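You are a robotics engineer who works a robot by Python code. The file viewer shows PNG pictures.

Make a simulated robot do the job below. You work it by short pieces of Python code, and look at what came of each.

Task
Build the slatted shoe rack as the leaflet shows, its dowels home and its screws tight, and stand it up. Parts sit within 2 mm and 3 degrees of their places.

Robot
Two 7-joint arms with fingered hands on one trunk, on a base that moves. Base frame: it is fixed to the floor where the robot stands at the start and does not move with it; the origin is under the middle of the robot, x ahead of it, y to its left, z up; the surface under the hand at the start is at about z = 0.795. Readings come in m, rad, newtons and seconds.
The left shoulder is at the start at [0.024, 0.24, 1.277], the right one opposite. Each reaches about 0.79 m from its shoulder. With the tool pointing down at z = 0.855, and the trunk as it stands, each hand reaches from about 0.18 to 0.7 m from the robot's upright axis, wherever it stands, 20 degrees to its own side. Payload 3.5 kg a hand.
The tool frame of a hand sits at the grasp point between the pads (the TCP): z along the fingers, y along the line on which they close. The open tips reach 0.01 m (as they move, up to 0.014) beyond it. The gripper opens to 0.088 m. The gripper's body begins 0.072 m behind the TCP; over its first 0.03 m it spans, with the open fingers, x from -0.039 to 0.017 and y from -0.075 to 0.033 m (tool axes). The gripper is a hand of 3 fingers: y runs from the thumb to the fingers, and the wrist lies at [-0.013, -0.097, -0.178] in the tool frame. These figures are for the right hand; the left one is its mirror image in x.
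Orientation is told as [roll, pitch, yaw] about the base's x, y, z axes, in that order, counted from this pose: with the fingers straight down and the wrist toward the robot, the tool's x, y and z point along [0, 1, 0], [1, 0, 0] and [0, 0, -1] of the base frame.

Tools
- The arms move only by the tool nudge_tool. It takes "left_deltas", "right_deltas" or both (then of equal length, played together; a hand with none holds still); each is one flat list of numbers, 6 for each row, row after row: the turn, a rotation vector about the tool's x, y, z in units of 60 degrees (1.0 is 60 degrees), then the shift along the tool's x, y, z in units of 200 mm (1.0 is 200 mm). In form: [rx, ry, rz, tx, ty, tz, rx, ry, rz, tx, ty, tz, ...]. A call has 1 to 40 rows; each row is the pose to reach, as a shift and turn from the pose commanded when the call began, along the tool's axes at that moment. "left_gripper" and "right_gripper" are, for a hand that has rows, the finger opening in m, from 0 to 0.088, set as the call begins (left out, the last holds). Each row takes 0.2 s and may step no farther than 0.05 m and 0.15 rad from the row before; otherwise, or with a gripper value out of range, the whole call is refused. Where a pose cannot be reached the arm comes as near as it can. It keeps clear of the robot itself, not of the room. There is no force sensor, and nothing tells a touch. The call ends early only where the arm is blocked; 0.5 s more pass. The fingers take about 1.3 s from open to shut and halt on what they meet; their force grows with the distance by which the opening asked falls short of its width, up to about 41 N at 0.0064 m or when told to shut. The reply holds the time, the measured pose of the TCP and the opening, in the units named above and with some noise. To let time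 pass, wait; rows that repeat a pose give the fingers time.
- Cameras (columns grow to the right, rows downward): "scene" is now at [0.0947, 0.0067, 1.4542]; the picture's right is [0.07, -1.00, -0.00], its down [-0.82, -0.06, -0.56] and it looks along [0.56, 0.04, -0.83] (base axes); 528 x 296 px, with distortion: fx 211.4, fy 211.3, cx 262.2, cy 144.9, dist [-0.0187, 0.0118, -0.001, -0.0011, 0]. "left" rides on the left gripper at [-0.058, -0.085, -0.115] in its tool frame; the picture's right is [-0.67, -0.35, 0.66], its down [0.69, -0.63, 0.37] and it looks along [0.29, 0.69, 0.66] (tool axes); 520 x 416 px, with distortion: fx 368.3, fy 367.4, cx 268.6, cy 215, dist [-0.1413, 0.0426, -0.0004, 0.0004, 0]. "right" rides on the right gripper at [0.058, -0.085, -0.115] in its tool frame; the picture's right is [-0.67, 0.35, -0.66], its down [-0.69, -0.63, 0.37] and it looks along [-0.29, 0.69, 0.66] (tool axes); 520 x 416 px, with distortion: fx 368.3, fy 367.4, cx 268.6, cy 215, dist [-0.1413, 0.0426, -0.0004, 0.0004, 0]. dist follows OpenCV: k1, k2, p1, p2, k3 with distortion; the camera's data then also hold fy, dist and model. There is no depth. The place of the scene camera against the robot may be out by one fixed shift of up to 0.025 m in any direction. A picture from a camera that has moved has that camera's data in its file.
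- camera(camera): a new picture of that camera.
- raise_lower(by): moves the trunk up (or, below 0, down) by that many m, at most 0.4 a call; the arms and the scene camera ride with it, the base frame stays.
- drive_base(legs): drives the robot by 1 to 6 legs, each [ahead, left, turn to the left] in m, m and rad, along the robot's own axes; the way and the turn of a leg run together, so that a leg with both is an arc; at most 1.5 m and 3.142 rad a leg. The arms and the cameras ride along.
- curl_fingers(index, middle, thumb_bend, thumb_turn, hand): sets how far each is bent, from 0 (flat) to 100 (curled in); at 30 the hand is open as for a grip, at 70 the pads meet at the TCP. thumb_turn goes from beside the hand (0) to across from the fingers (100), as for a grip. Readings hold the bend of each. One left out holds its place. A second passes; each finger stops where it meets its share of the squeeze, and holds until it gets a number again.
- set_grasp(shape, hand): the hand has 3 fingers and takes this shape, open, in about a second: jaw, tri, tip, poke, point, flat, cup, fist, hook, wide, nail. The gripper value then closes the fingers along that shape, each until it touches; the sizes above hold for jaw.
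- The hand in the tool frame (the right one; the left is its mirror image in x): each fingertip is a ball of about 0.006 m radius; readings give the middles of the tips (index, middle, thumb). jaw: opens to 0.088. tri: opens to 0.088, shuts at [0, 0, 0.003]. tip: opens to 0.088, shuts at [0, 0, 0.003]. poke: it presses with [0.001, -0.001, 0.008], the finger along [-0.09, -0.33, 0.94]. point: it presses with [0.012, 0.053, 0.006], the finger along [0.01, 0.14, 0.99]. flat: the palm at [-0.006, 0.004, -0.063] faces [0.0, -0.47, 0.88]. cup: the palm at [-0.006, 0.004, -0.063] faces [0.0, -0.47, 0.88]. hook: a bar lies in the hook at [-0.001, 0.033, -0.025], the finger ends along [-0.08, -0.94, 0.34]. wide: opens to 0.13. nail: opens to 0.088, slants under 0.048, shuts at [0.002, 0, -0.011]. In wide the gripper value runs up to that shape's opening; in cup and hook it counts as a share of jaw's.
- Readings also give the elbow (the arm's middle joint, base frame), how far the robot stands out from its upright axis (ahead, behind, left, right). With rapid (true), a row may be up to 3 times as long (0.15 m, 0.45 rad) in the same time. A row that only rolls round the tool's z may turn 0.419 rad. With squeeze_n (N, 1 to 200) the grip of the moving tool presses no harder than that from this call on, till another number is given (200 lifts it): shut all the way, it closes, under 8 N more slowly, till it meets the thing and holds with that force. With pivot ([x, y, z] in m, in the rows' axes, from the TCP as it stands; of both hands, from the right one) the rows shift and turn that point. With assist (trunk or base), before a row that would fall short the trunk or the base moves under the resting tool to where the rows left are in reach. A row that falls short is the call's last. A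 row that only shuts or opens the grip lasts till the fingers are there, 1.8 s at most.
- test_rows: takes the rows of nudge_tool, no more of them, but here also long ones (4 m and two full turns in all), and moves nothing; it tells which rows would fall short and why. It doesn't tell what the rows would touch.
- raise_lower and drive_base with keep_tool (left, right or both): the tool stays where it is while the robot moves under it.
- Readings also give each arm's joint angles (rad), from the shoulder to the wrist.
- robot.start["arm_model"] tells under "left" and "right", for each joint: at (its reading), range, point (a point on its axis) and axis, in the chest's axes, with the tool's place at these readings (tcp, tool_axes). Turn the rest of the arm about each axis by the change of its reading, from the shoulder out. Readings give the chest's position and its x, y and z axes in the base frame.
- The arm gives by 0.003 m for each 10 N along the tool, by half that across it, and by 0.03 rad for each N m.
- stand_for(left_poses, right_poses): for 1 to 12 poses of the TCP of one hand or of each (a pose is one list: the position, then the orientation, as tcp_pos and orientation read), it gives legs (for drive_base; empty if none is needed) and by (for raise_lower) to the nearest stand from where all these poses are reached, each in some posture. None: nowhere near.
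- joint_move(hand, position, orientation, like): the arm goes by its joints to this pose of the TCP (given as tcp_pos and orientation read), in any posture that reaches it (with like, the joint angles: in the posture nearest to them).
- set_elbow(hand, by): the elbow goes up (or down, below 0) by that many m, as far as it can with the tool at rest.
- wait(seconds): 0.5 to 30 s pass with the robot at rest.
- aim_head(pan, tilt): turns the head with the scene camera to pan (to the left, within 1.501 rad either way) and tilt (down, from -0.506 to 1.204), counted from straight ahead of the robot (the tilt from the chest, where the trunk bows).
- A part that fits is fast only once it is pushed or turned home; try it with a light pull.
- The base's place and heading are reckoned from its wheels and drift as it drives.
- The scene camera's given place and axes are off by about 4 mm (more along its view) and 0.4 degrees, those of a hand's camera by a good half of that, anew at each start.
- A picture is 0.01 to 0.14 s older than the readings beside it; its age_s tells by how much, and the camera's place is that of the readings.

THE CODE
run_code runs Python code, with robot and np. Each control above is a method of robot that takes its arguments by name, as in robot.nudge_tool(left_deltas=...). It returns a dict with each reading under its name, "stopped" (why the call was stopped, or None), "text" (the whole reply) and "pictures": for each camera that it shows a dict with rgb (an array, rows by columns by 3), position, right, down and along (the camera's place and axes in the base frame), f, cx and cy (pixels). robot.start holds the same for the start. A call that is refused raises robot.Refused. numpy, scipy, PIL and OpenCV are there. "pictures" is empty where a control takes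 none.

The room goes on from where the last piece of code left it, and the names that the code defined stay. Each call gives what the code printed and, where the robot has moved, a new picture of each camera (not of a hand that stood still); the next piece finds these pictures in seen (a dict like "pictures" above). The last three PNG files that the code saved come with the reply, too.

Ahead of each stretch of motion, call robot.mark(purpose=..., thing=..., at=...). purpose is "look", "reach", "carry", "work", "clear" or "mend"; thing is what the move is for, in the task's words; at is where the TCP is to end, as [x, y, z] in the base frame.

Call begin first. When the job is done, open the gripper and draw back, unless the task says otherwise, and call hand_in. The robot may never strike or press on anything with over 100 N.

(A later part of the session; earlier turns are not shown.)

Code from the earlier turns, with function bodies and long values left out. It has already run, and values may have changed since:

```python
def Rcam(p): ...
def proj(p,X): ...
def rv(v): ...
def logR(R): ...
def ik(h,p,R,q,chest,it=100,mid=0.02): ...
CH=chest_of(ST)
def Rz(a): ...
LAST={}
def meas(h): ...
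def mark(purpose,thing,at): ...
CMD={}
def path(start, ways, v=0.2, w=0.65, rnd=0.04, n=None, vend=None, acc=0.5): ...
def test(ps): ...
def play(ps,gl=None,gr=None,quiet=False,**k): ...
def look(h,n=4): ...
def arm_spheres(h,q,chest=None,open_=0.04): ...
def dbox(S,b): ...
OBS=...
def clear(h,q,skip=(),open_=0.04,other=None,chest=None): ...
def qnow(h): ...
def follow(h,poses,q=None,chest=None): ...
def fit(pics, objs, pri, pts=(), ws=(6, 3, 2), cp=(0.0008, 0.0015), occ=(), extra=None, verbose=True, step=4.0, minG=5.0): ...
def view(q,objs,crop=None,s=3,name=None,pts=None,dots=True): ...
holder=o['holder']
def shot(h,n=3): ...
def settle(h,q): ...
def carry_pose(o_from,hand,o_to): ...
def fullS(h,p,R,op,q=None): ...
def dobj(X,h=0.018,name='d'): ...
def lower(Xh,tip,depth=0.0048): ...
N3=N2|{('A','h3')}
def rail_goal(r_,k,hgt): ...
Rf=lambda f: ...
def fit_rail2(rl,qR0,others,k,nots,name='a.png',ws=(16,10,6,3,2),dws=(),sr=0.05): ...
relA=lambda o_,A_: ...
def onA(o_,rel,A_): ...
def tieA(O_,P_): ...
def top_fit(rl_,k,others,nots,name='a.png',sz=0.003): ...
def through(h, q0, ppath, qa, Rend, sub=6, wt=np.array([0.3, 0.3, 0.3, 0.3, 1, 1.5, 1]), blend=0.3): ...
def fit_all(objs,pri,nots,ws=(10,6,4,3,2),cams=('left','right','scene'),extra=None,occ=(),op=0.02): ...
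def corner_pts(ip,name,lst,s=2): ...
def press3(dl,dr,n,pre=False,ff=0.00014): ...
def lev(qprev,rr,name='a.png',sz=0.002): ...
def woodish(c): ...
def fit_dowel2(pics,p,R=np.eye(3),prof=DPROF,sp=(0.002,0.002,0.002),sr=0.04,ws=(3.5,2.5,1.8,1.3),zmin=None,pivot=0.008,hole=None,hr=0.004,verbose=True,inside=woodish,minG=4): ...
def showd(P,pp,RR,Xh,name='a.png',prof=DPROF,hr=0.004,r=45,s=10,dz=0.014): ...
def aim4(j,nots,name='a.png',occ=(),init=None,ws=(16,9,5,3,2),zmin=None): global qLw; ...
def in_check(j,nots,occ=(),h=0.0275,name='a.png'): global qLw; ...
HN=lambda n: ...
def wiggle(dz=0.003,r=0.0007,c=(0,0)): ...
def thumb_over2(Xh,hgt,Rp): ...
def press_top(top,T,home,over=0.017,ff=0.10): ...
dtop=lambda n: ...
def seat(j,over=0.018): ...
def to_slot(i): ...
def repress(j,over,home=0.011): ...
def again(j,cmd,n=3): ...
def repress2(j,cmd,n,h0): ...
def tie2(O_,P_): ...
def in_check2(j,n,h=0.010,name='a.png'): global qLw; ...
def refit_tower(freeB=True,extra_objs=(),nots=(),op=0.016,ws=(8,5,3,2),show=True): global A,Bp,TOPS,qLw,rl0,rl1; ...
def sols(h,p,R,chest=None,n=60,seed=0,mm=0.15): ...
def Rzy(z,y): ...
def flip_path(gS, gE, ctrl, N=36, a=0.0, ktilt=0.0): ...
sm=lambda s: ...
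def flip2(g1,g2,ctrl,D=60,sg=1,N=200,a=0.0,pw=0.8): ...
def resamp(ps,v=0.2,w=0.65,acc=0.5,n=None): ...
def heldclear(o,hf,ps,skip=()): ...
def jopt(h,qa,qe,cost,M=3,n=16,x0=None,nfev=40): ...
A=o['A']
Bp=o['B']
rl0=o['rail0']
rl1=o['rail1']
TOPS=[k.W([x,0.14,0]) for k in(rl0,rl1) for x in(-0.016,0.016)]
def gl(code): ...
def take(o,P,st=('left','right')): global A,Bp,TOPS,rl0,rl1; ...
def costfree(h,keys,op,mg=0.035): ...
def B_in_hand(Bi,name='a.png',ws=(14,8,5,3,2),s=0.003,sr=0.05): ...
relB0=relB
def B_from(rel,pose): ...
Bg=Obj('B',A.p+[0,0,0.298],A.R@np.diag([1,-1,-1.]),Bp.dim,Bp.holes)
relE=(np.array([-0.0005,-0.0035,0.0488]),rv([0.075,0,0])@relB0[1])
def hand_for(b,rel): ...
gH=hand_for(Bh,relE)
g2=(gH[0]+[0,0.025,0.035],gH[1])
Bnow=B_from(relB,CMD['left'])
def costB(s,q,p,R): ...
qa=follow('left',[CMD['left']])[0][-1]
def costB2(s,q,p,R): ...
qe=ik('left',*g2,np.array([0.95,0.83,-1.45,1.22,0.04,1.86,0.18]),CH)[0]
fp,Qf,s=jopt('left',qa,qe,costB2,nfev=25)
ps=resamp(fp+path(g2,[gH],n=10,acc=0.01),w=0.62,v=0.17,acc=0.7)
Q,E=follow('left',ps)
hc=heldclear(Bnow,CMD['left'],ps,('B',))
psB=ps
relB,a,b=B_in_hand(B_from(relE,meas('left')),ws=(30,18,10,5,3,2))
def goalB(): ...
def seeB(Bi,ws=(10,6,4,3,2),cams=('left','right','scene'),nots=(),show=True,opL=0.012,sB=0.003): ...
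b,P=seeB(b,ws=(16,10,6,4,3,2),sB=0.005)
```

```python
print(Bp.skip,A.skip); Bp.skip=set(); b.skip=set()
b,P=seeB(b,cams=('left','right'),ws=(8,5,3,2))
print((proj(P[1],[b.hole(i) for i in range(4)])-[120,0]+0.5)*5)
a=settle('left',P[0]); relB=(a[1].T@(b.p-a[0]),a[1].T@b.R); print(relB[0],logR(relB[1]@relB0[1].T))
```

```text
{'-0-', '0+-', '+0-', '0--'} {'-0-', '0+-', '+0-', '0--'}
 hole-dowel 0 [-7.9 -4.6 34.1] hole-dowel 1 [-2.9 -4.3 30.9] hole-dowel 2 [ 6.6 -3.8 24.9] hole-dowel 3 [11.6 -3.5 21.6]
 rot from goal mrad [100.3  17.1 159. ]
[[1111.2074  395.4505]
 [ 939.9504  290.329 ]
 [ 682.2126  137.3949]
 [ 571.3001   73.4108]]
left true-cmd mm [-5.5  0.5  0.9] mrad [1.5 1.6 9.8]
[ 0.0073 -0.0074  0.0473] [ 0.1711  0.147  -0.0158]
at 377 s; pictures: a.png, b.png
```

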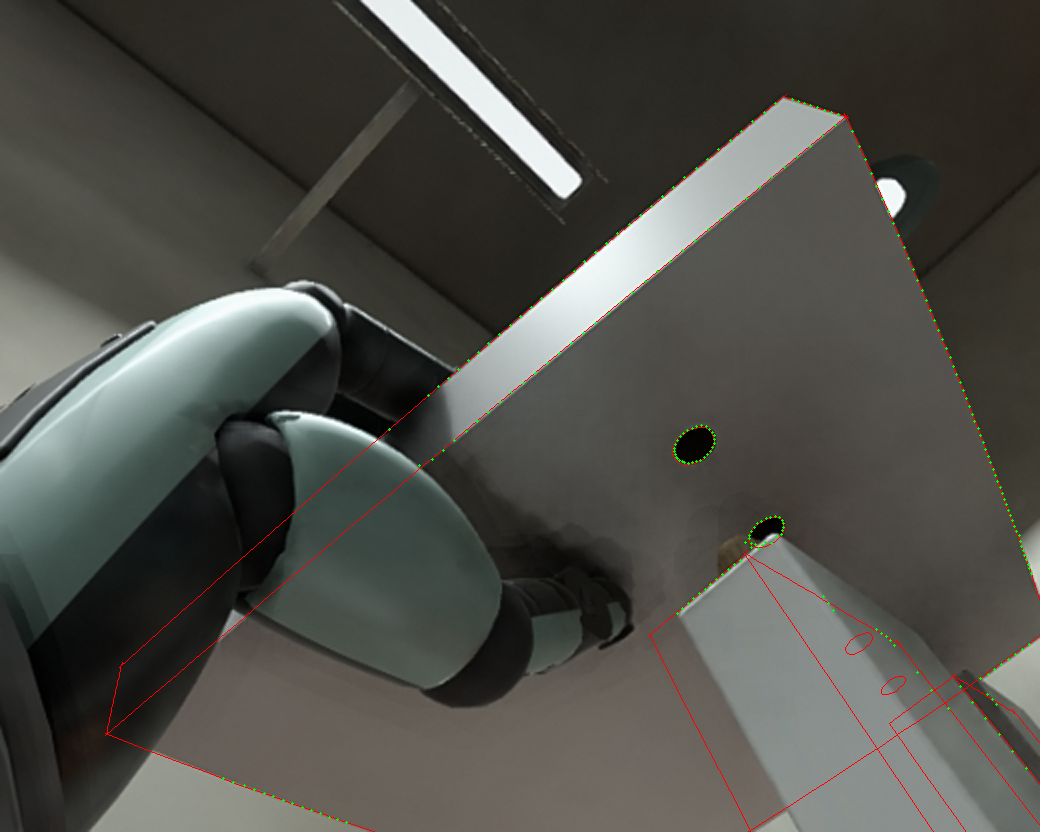

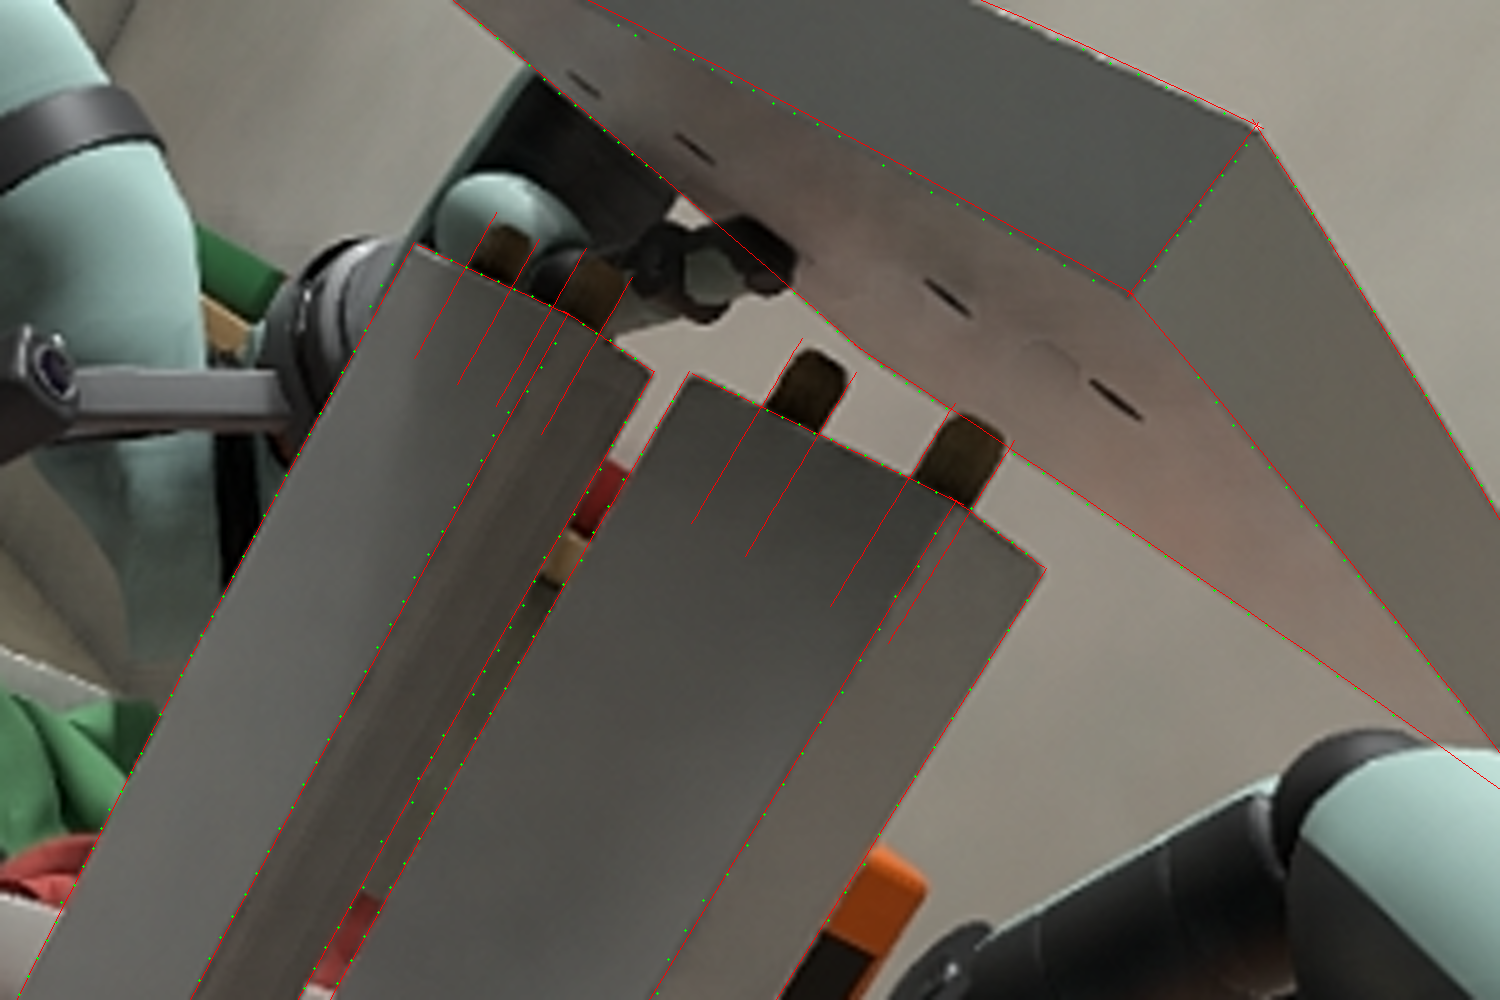

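```python
BIAS={}
def set_bias(raw,fitted):
    Rr=Rcam(raw); BIAS[raw['cam']]=(fitted['position']-raw['position'],Rcam(fitted)@Rr.T)
def biased(q):
    k=dict(q); k['raw']=q
    if q['cam'] in BIAS:
        t,Q=BIAS[q['cam']]; k['position']=q['position']+t
        for a_ in('right','down','along'): k[a_]=Q@q[a_]
    return k
def seeB(Bi,ws=(16,10,6,4,3,2),cams=('left','right'),nots=(),show=True,sB=0.003,pts=(),cp=(0.003,0.005),tower=False):
    qs=[]
    for c in cams:
        q=shot(c,3); q['cp']=cp; q['not']=N3|HN(4)|set(nots)|{('A','h%d'%i) for i in range(4)}; qs.append(biased(q))
    o,P=fit(qs,[A,rl0,rl1,Bi],{'B':[sB]*3+[0.03]*3+[0]*3},ws=ws,minG=2.5,occ=dtop(4),verbose=False,pts=pts); b=o['B']
    for q,k in zip(qs,P): set_bias(q['raw'],k)
    for j in range(4):
        k=min(range(4),key=lambda i:np.linalg.norm(b.hole(i)-TOPS[j])); print(' hole-dowel',j,((b.hole(k)-TOPS[j])*1e3).round(1),end='')
    g=goalB(); print('\n rot from goal mrad',(logR(b.R@g.R.T)*1e3).round(1),{k:(v[0]*1e3).round(1) for k,v in BIAS.items()})
    if show:
        for q,n_ in zip(P,'abc'):
            if q['cam']=='right': view(q,list(o.values()),crop=(120,0,420,200),s=5,name=n_+'.png',pts=[b.hole(i) for i in range(4)])
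            else: view(q,o,s=2,name=n_+'.png')
    return b,P
pts=corner_pts(0,'rail0',[((-0.029,.14,.009),(776,533)),((-.029,.14,-.009),(680,612))])
b,P=seeB(b,pts=pts)
a=settle('left',P[0]); relB=(a[1].T@(b.p-a[0]),a[1].T@b.R); print(relB[0],logR(relB[1]@relB0[1].T))
```

```text
hole-dowel 0 [-3.9 -3.7 33.9] hole-dowel 1 [ 0.7 -3.4 30.7] hole-dowel 2 [ 9.4 -3.1 24.9] hole-dowel 3 [13.8 -2.8 21.7]
 rot from goal mrad [ 97.6  19.5 144.6] {'left': array([ 5.4, -1.2, -2.8]), 'right': array([-0.7,  3.2,  0.3])}
left true-cmd mm [ 4.1  0.7 -0.4] mrad [-4.8  0.1 -6.6]
[ 0.0072 -0.0075  0.0475] [ 0.1745  0.1491 -0.0201]
at 377 s; pictures: a.png, b.png
```

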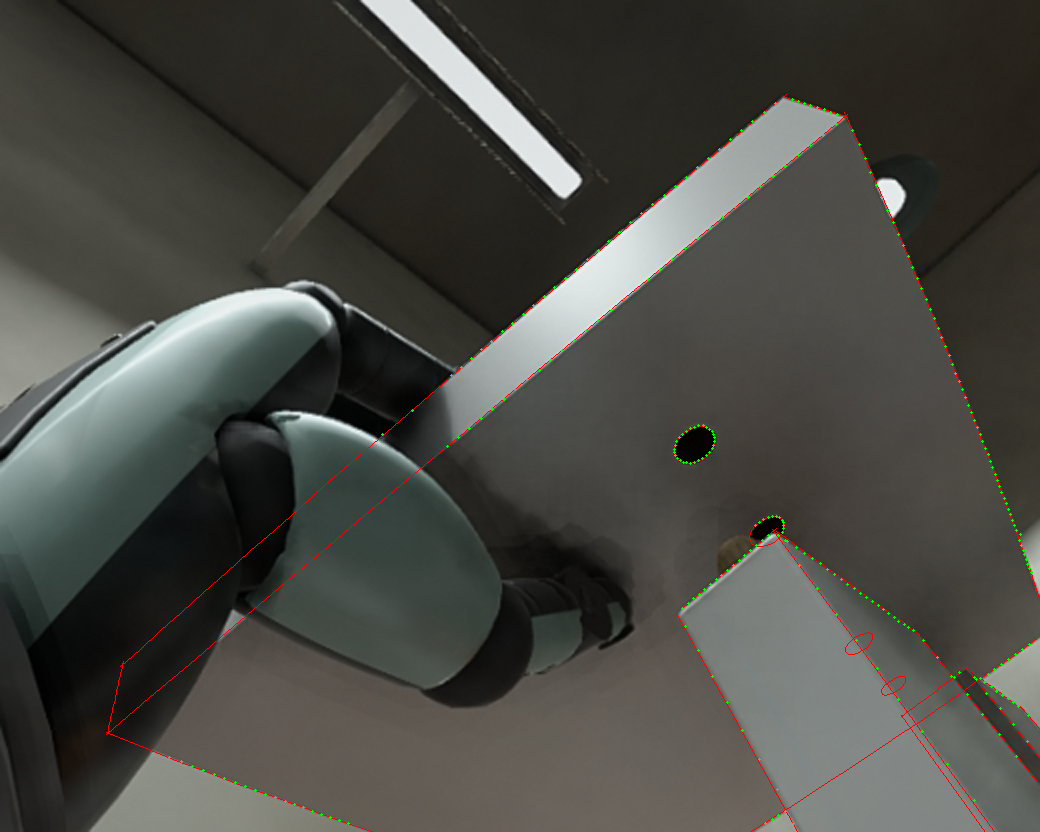

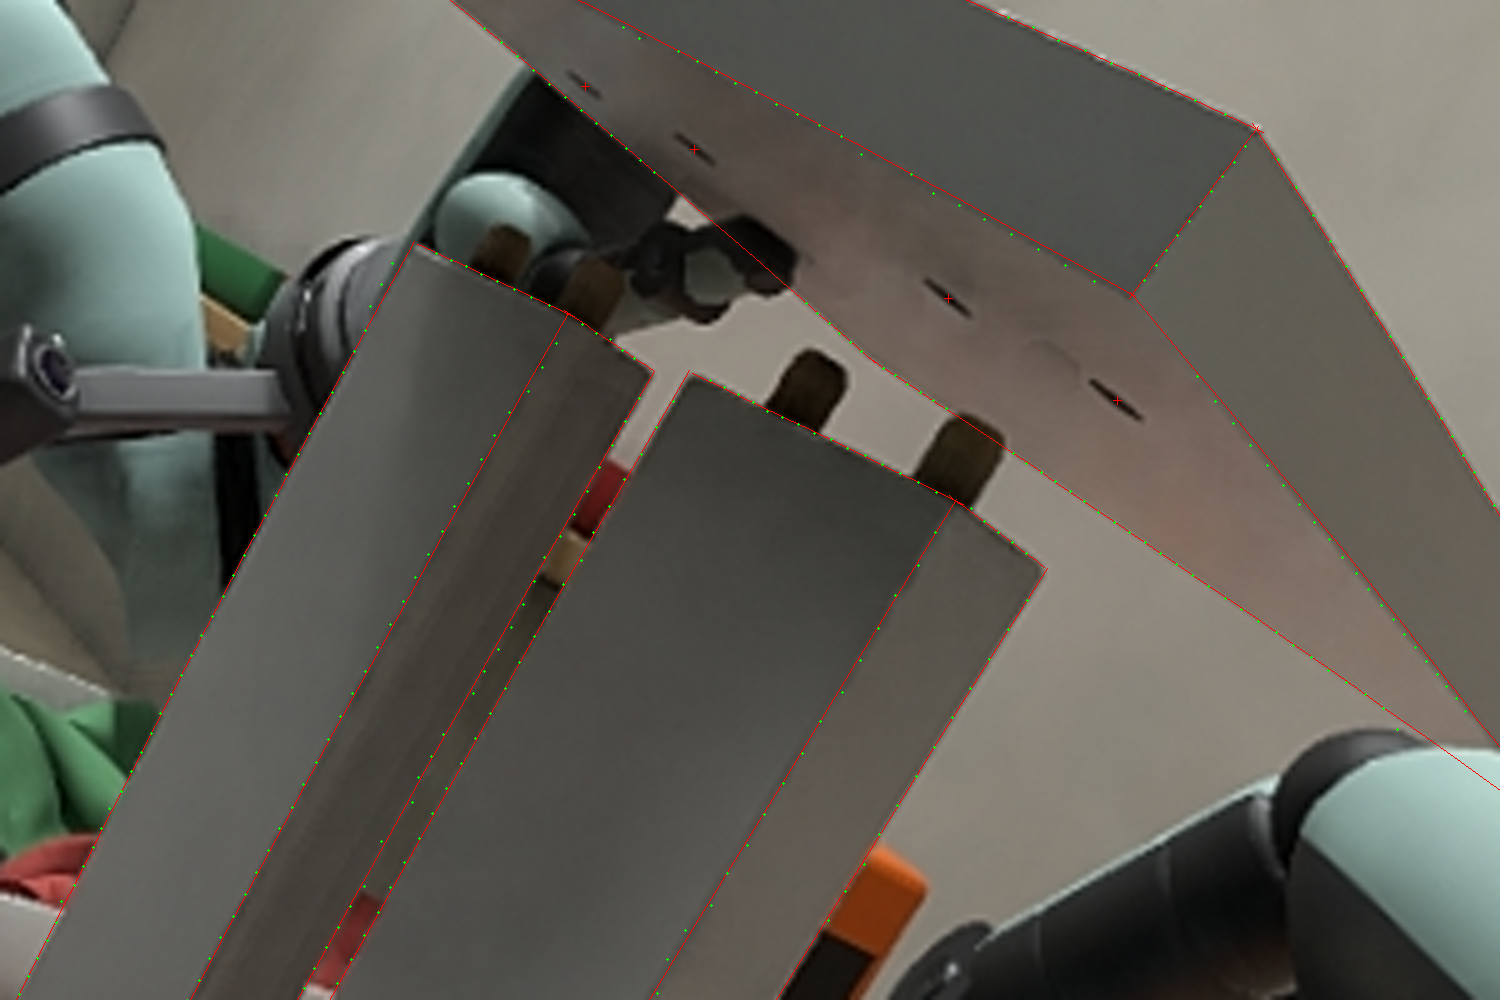

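```python
def moveB(b,hgt,n=None,v=0.06,dz_only=False):
    g=goalB(); g.p=g.p+[0,0,hgt]; tg=carry_pose(b,CMD['left'],g); return g,tg
g,tg=moveB(b,0.0145); mid=(tg[0]+[0,0,0.008],tg[1])
ps={'left':path(CMD['left'],[mid,tg],v=0.08,w=0.3,rnd=0.01)}
print([round(dbox(fullS('left',p_,R_,0.012),OBS['rail0']).min(),3) for p_,R_ in ps['left']],test(ps).split('\n')[0])
mark('carry','second side',tg[0]-[0,0,0.006]); play(ps)
b,P=seeB(g)
a=settle('left',P[0]); relB=(a[1].T@(b.p-a[0]),a[1].T@b.R); print(relB[0],logR(relB[1]@relB0[1].T))
```

```text
[np.float64(0.013), np.float64(0.013), np.float64(0.015), np.float64(0.016), np.float64(0.016), np.float64(0.016)] every row is in reach
left n 6 at [0.5239 0.3897 1.1161] err mm [-1.3  1.2  1.8] rot [-0.002  0.001  0.002] grip 0.009 q [ 0.88  0.68 -1.24  1.02 -0.22  2.15  0.24]
["left joints allow a turn about the tool's z of: [0.524, -2.618]"]
 hole-dowel 0 [ 2.   0.3 12.1] hole-dowel 1 [ 1.2  0.4 11.7] hole-dowel 2 [-0.3  0.4 11.2] hole-dowel 3 [-1.2  0.4 10.8]
 rot from goal mrad [  4.6 -80.  -25.1] {'left': array([ 3.8, -2.1, -2.1]), 'right': array([-0.4,  3.4,  0.6])}
left true-cmd mm [ 0.3 -0.4  0.2] mrad [-7.3  3.5 -4.9]
[ 0.0064 -0.0081  0.0477] [0.1918 0.1147 0.0591]
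at 379 s; pictures: scene, left, a.png, b.png
```

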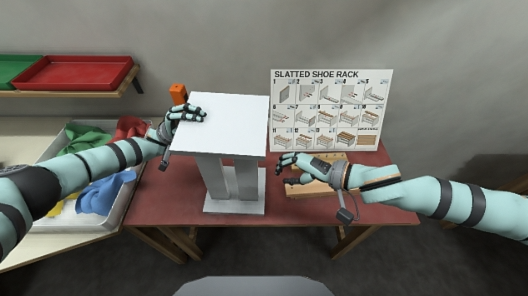

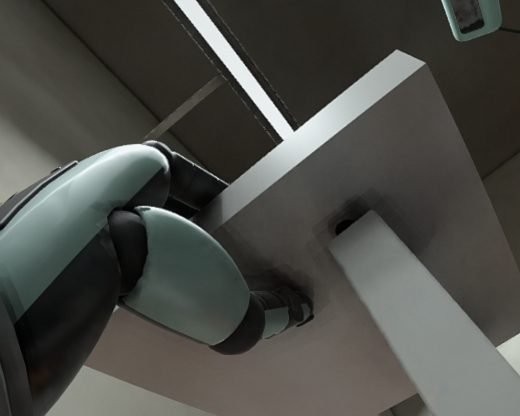

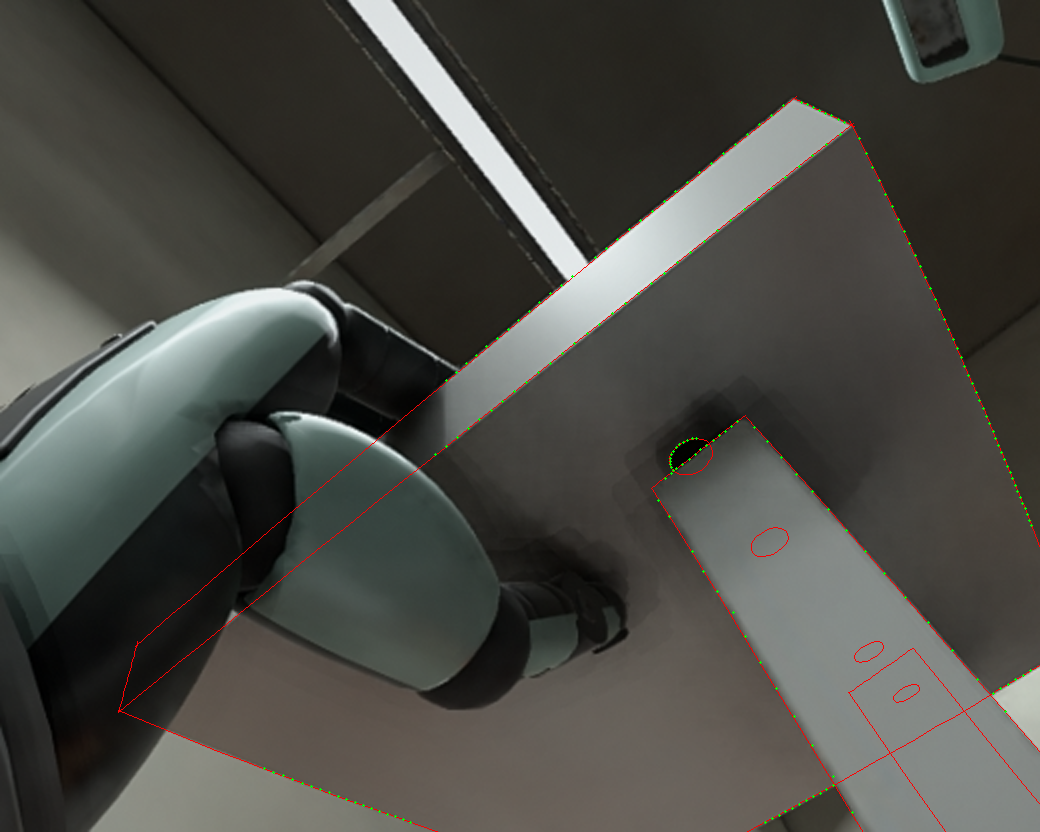

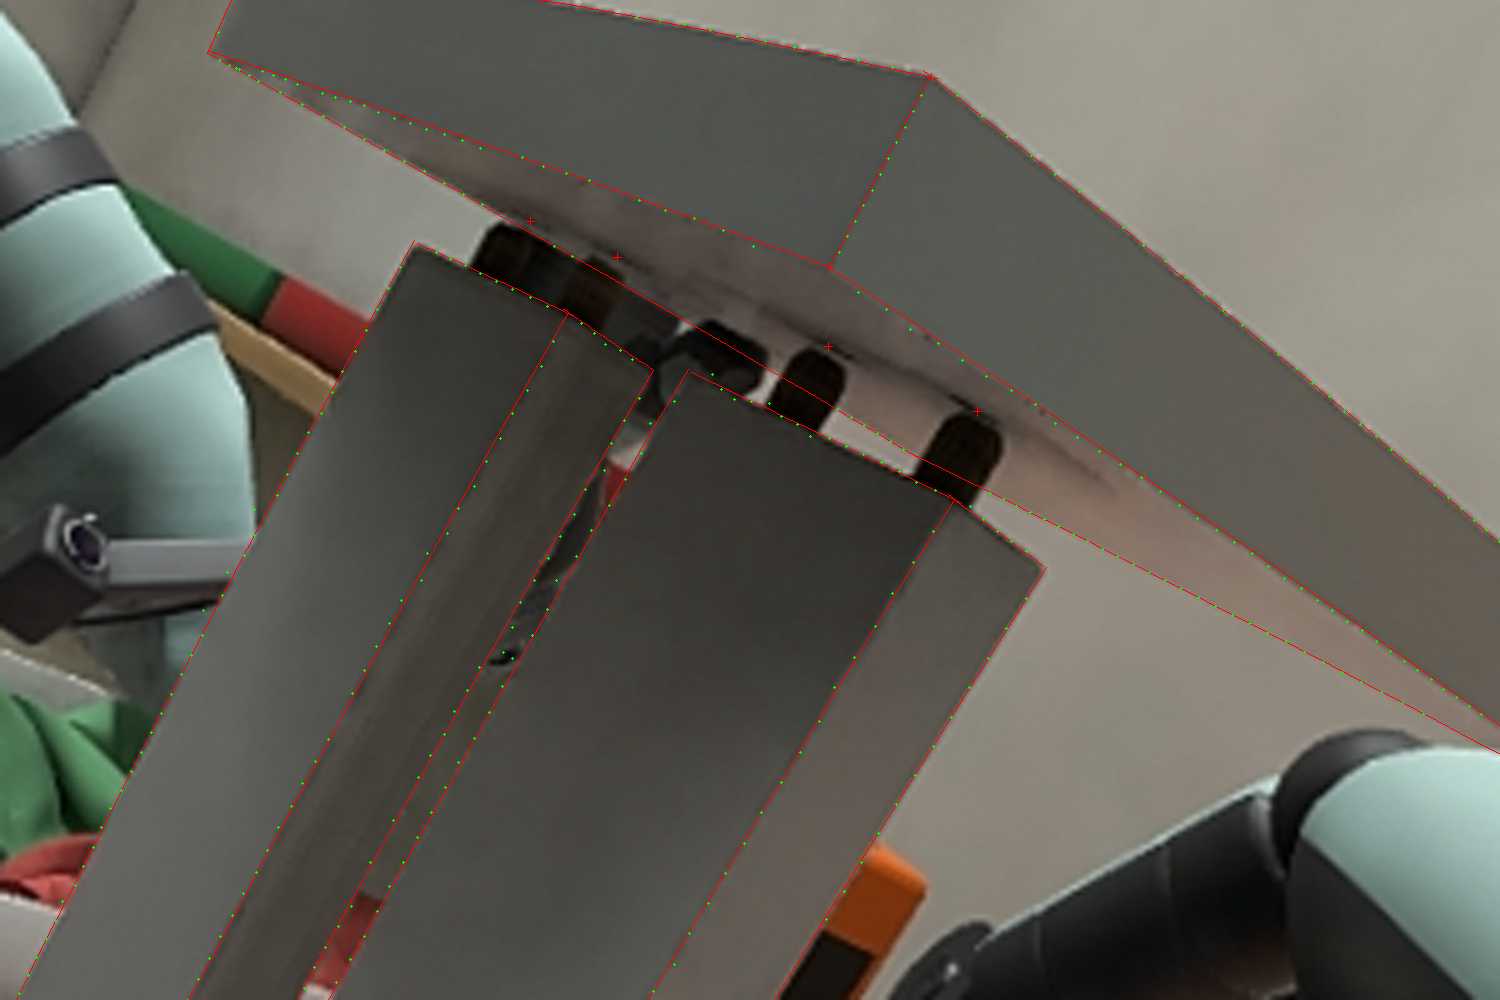

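```python
print(LAST['left_fingertips'],LAST['left_bend'],LAST['clock'])
b,P=seeB(b,ws=(8,5,3,2),show=False)
a=settle('left',P[0]); relB=(a[1].T@(b.p-a[0]),a[1].T@b.R); print(relB[0],logR(relB[1]@relB0[1].T))
print({k:v for k,v in P[0]['raw'].items() if k not in('rgb','f32','mask','cmd','uvs')})
```

```text
[[-0.005, 0.0129, 0.0043], [0.0096, 0.0141, 0.0036], [0.0007, -0.0108, 0.0025]] [64.0, 63.0, 64.0, 100.0] 378.7
 hole-dowel 0 [ 2.   0.4 12.1] hole-dowel 1 [ 1.2  0.4 11.7] hole-dowel 2 [-0.3  0.4 11.2] hole-dowel 3 [-1.1  0.4 10.8]
 rot from goal mrad [  4.5 -80.  -24.9] {'left': array([ 3.7, -2.1, -2.1]), 'right': array([-0.3,  3.4,  0.6])}
left true-cmd mm [ 0.  0. -0.] mrad [-7.4  3.4 -4.6]
[ 0.0064 -0.0081  0.0477] [0.1918 0.1146 0.0591]
{'position': array([0.4874, 0.4967, 1.0119]), 'right': array([-0.7905, -0.5571, -0.2546]), 'down': array([ 0.5944, -0.5973, -0.5385]), 'along': array([ 0.1479, -0.577 ,  0.8032]), 'f': 368.3, 'cx': 268.6, 'cy': 215.0, 'fy': 367.4, 'dist': array([-0.1413,  0.0426, -0.0004,  0.0004,  0.    ]), 'model': 'radial', 'age_s': 0.022, 'cam': 'left', 'tips': {'left': array([[-0.005 ,  0.0129,  0.0043],
       [ 0.0096,  0.0141,  0.0036],
       [ 0.0007, -0.0108,  0.0025]]), 'right': array([[ 0.0052,  0.0134,  0.0036],
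       [-0.0091,  0.013 ,  0.0033],
       [-0.0003, -0.015 ,  0.0029]])}, 'hc': array([[ True,  True,  True, ...,  True,  True,  True],
       [ True,  True,  True, ...,  True,  True,  True],
       [ True,  True,  True, ...,  True,  True,  True],
       ...,
       [ True,  True,  True, ..., False, False, False],
       [ True,  True,  True, ..., False, False, False],
       [ True,  True,  True, ..., False, False, False]], shape=(416, 520)), 'cp': (0.003, 0.005), 'not': {('A', 'h3'), ('rail1', 'h3'), ('rail0', 'h2'), ('A', 'h2'), ('A', 'h1'), ('rail1', 'h2'), ('A', 'h0'), ('rail0', 'h3')}}
at 379 s; pictures: none, as the robot has not moved
```

```python
g,tg=moveB(b,0.0128)
ps={'left':path(CMD['left'],[tg],n=4)}; mark('work','second side',tg[0]-[0,0,0.006]); play(ps)
b,P=seeB(g)
a=settle('left',P[0]); relB=(a[1].T@(b.p-a[0]),a[1].T@b.R); print(relB[0],logR(relB[1]@relB0[1].T))
```

```text
left n 4 at [0.5227 0.3899 1.1136] err mm [-1.9  1.2  1. ] rot [-0.006 -0.004 -0.006] grip 0.0092 q [ 0.85  0.7  -1.26  1.08 -0.11  2.06  0.29]
["left joints allow a turn about the tool's z of: [0.698, -2.618]"]
 hole-dowel 0 [-1.6 -1.3 15.1] hole-dowel 1 [-0.6 -1.3 15.1] hole-dowel 2 [ 1.5 -1.5 15.4] hole-dowel 3 [ 2.4 -1.5 15.4]
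 rot from goal mrad [-0.9 61.4 33.1] {'left': array([ 4.2, -2. , -2.3]), 'right': array([-0.7,  3.4,  0.4])}
left true-cmd mm [-0.3 -0.4  0.4] mrad [-12.1  -2.7  -7.5]
[ 0.0078 -0.0083  0.0473] [ 0.1865  0.1576 -0.0044]
at 380 s; pictures: scene, left, a.png, b.png
```

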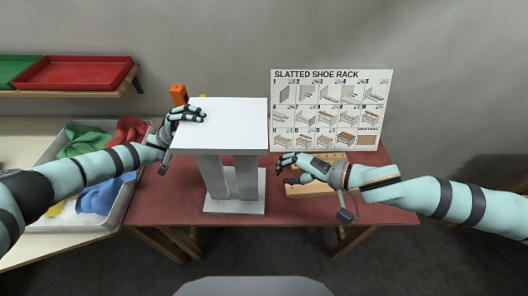

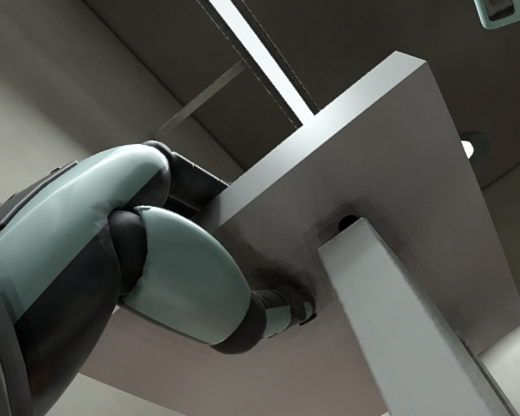

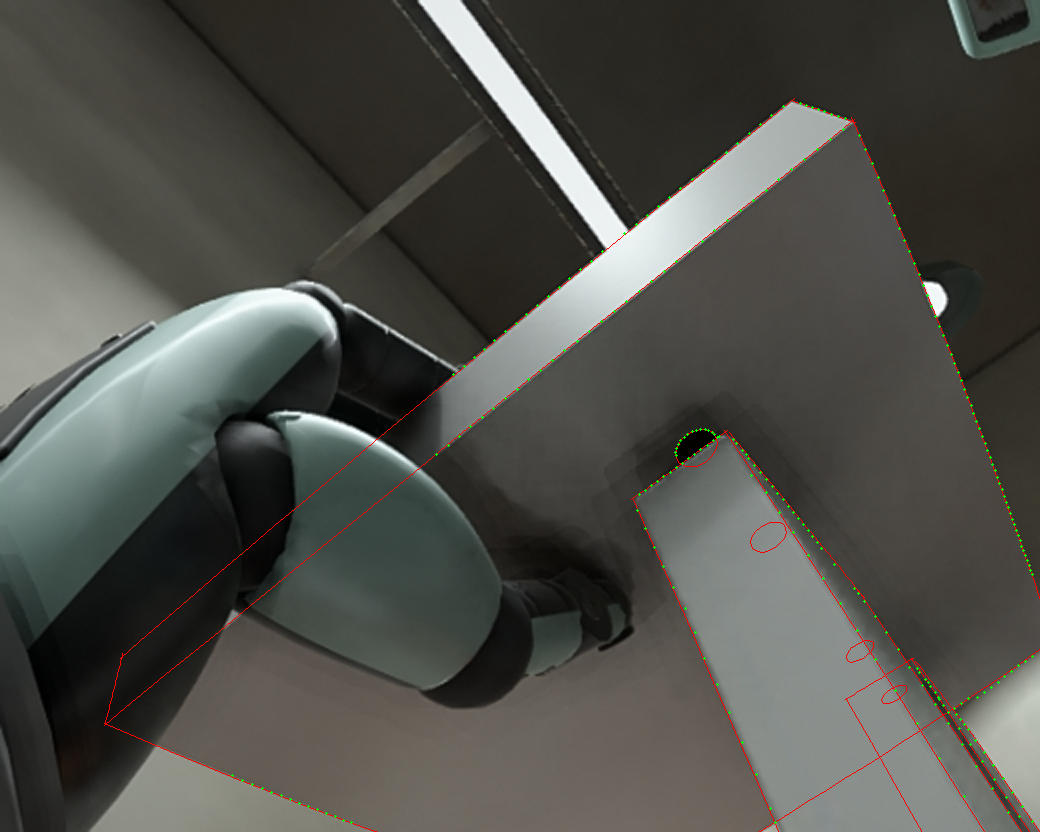

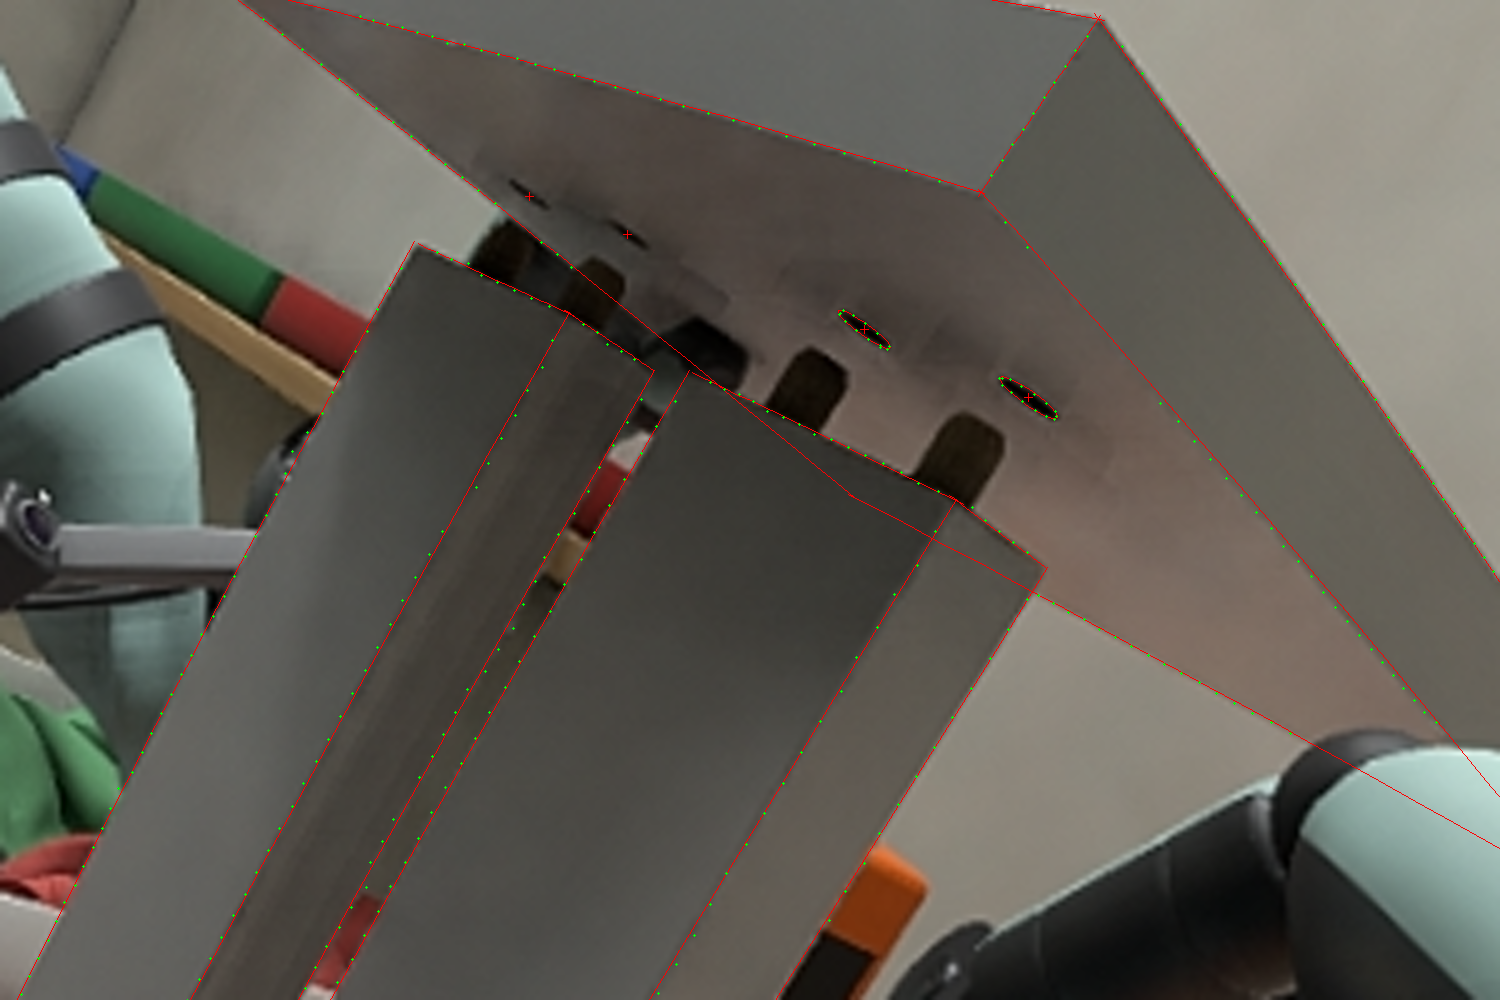

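```python
e2=ps['left'][-1]; m_=ps['left'][1]; dp=2*(m_[0]-e2[0]); dr=2*logR(m_[1]@e2[1].T); print(dp,dr)
f_=0.434; pm=CMD['left'][0]+f_*dp; Rm=rv(f_*dr)@CMD['left'][1]
c_=np.mean(TOPS,axis=0)+[0,0,0.0136]; Qz=Rz(-0.0079); tg=(c_+Qz@(pm-c_)+[-0.00044,0.00062,-0.001],Qz@Rm)
ps={'left':path(CMD['left'],[tg],n=3)}; play(ps)
g=goalB(); g.p=g.p+[0,0,0.0126]
b,P=seeB(g)
a=settle('left',P[0]); relB=(a[1].T@(b.p-a[0]),a[1].T@b.R); print(relB[0],logR(relB[1]@relB0[1].T))
```

```text
[ 0.0008 -0.0006  0.0019] [ 0.0045 -0.08   -0.0249]
left n 3 at [0.5224 0.39   1.1136] err mm [-2.2  1.7  0.8] rot [-0.004  0.001  0.002] grip 0.0092 q [ 0.86  0.69 -1.25  1.06 -0.16  2.1   0.27]
["left joints allow a turn about the tool's z of: [0.524, -2.618]"]
 hole-dowel 0 [-2.4 -0.4 14.5] hole-dowel 1 [-2.  -0.4 14.4] hole-dowel 2 [-1.3 -0.6 14.5] hole-dowel 3 [-1.  -0.6 14.4]
 rot from goal mrad [ 1.7 34.5 11.6] {'left': array([ 4. , -1.2, -2.7]), 'right': array([-1. ,  3.2,  0.1])}
left true-cmd mm [-1.4  0.1  0.4] mrad [-11.4   0.2  -4. ]
[ 0.0074 -0.0083  0.0474] [ 0.1863  0.1513 -0.0103]
at 381 s; pictures: scene, left, a.png, b.png
```

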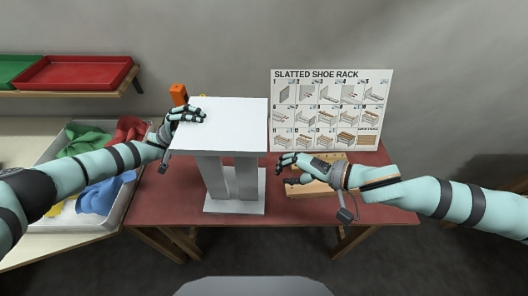

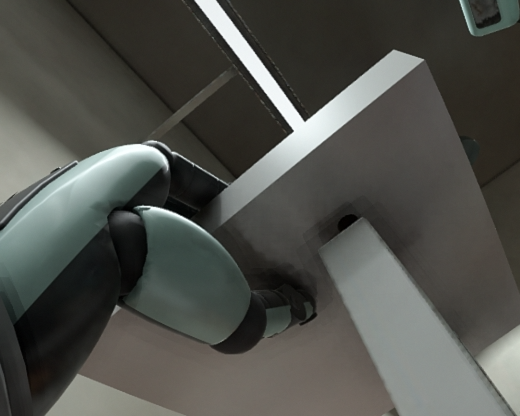

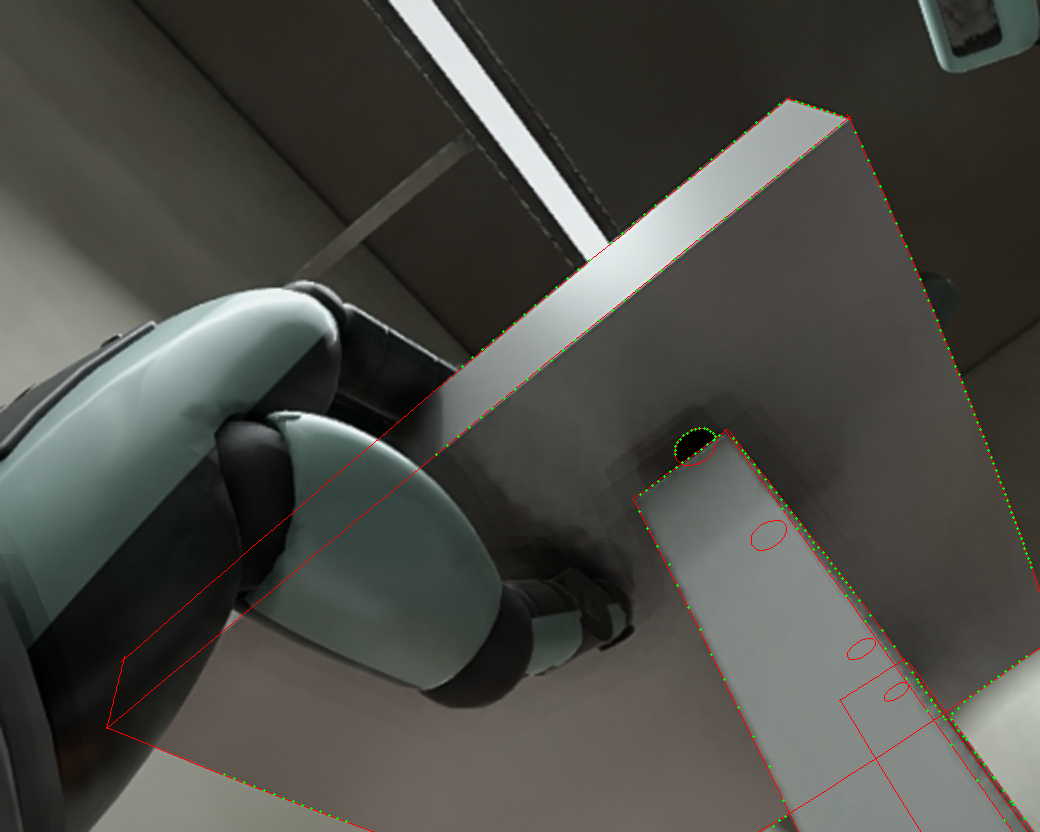

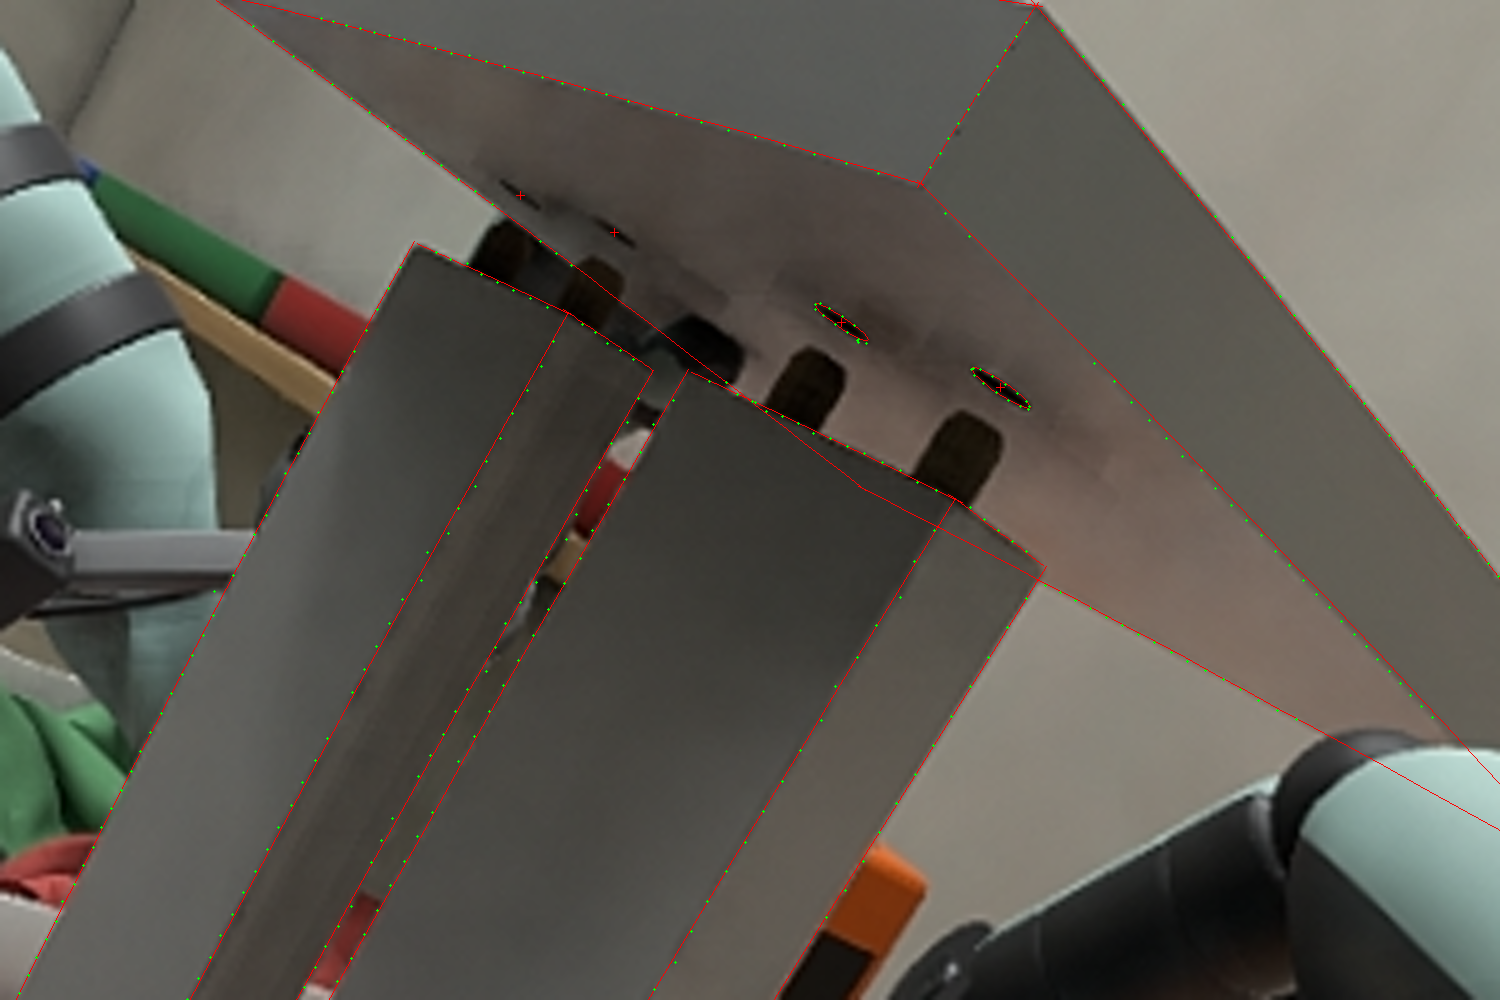

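```python
def stepB(b,hgt,roll=0.02,n=3):
    g=goalB(); c_=np.mean(TOPS,axis=0); Q=rv(-g.R[:,1]*roll); g.p=c_+Q@(g.p-c_)+[0,0,hgt]; g.R=Q@g.R
    tg=carry_pose(b,CMD['left'],g); mark('work','second side',tg[0]); play({'left':path(CMD['left'],[tg],n=n)},quiet=True); return g
def lookB(g,**k):
    global relB
    b,P=seeB(g,**k); a=settle('left',P[0]); relB=(a[1].T@(b.p-a[0]),a[1].T@b.R); print(relB[0],logR(relB[1]@relB0[1].T)); return b,P
g=stepB(b,0.0116); b,P=lookB(g)
```

```text
["left joints allow a turn about the tool's z of: [0.524, -2.618]"]
 hole-dowel 0 [ 0.9 -0.2 12. ] hole-dowel 1 [ 0.9 -0.2 12.1] hole-dowel 2 [ 0.9 -0.3 12.3] hole-dowel 3 [ 0.8 -0.3 12.3]
 rot from goal mrad [-2.  18.2 -0.2] {'left': array([ 3.9, -2.9, -2.6]), 'right': array([1.7, 4.7, 1. ])}
left true-cmd mm [ 0.9 -0.2  0.5] mrad [-12.8  -1.4  -3.1]
[ 0.0073 -0.0082  0.0474] [ 0.1848  0.1501 -0.0101]
at 382 s; pictures: scene, left, a.png, b.png
```

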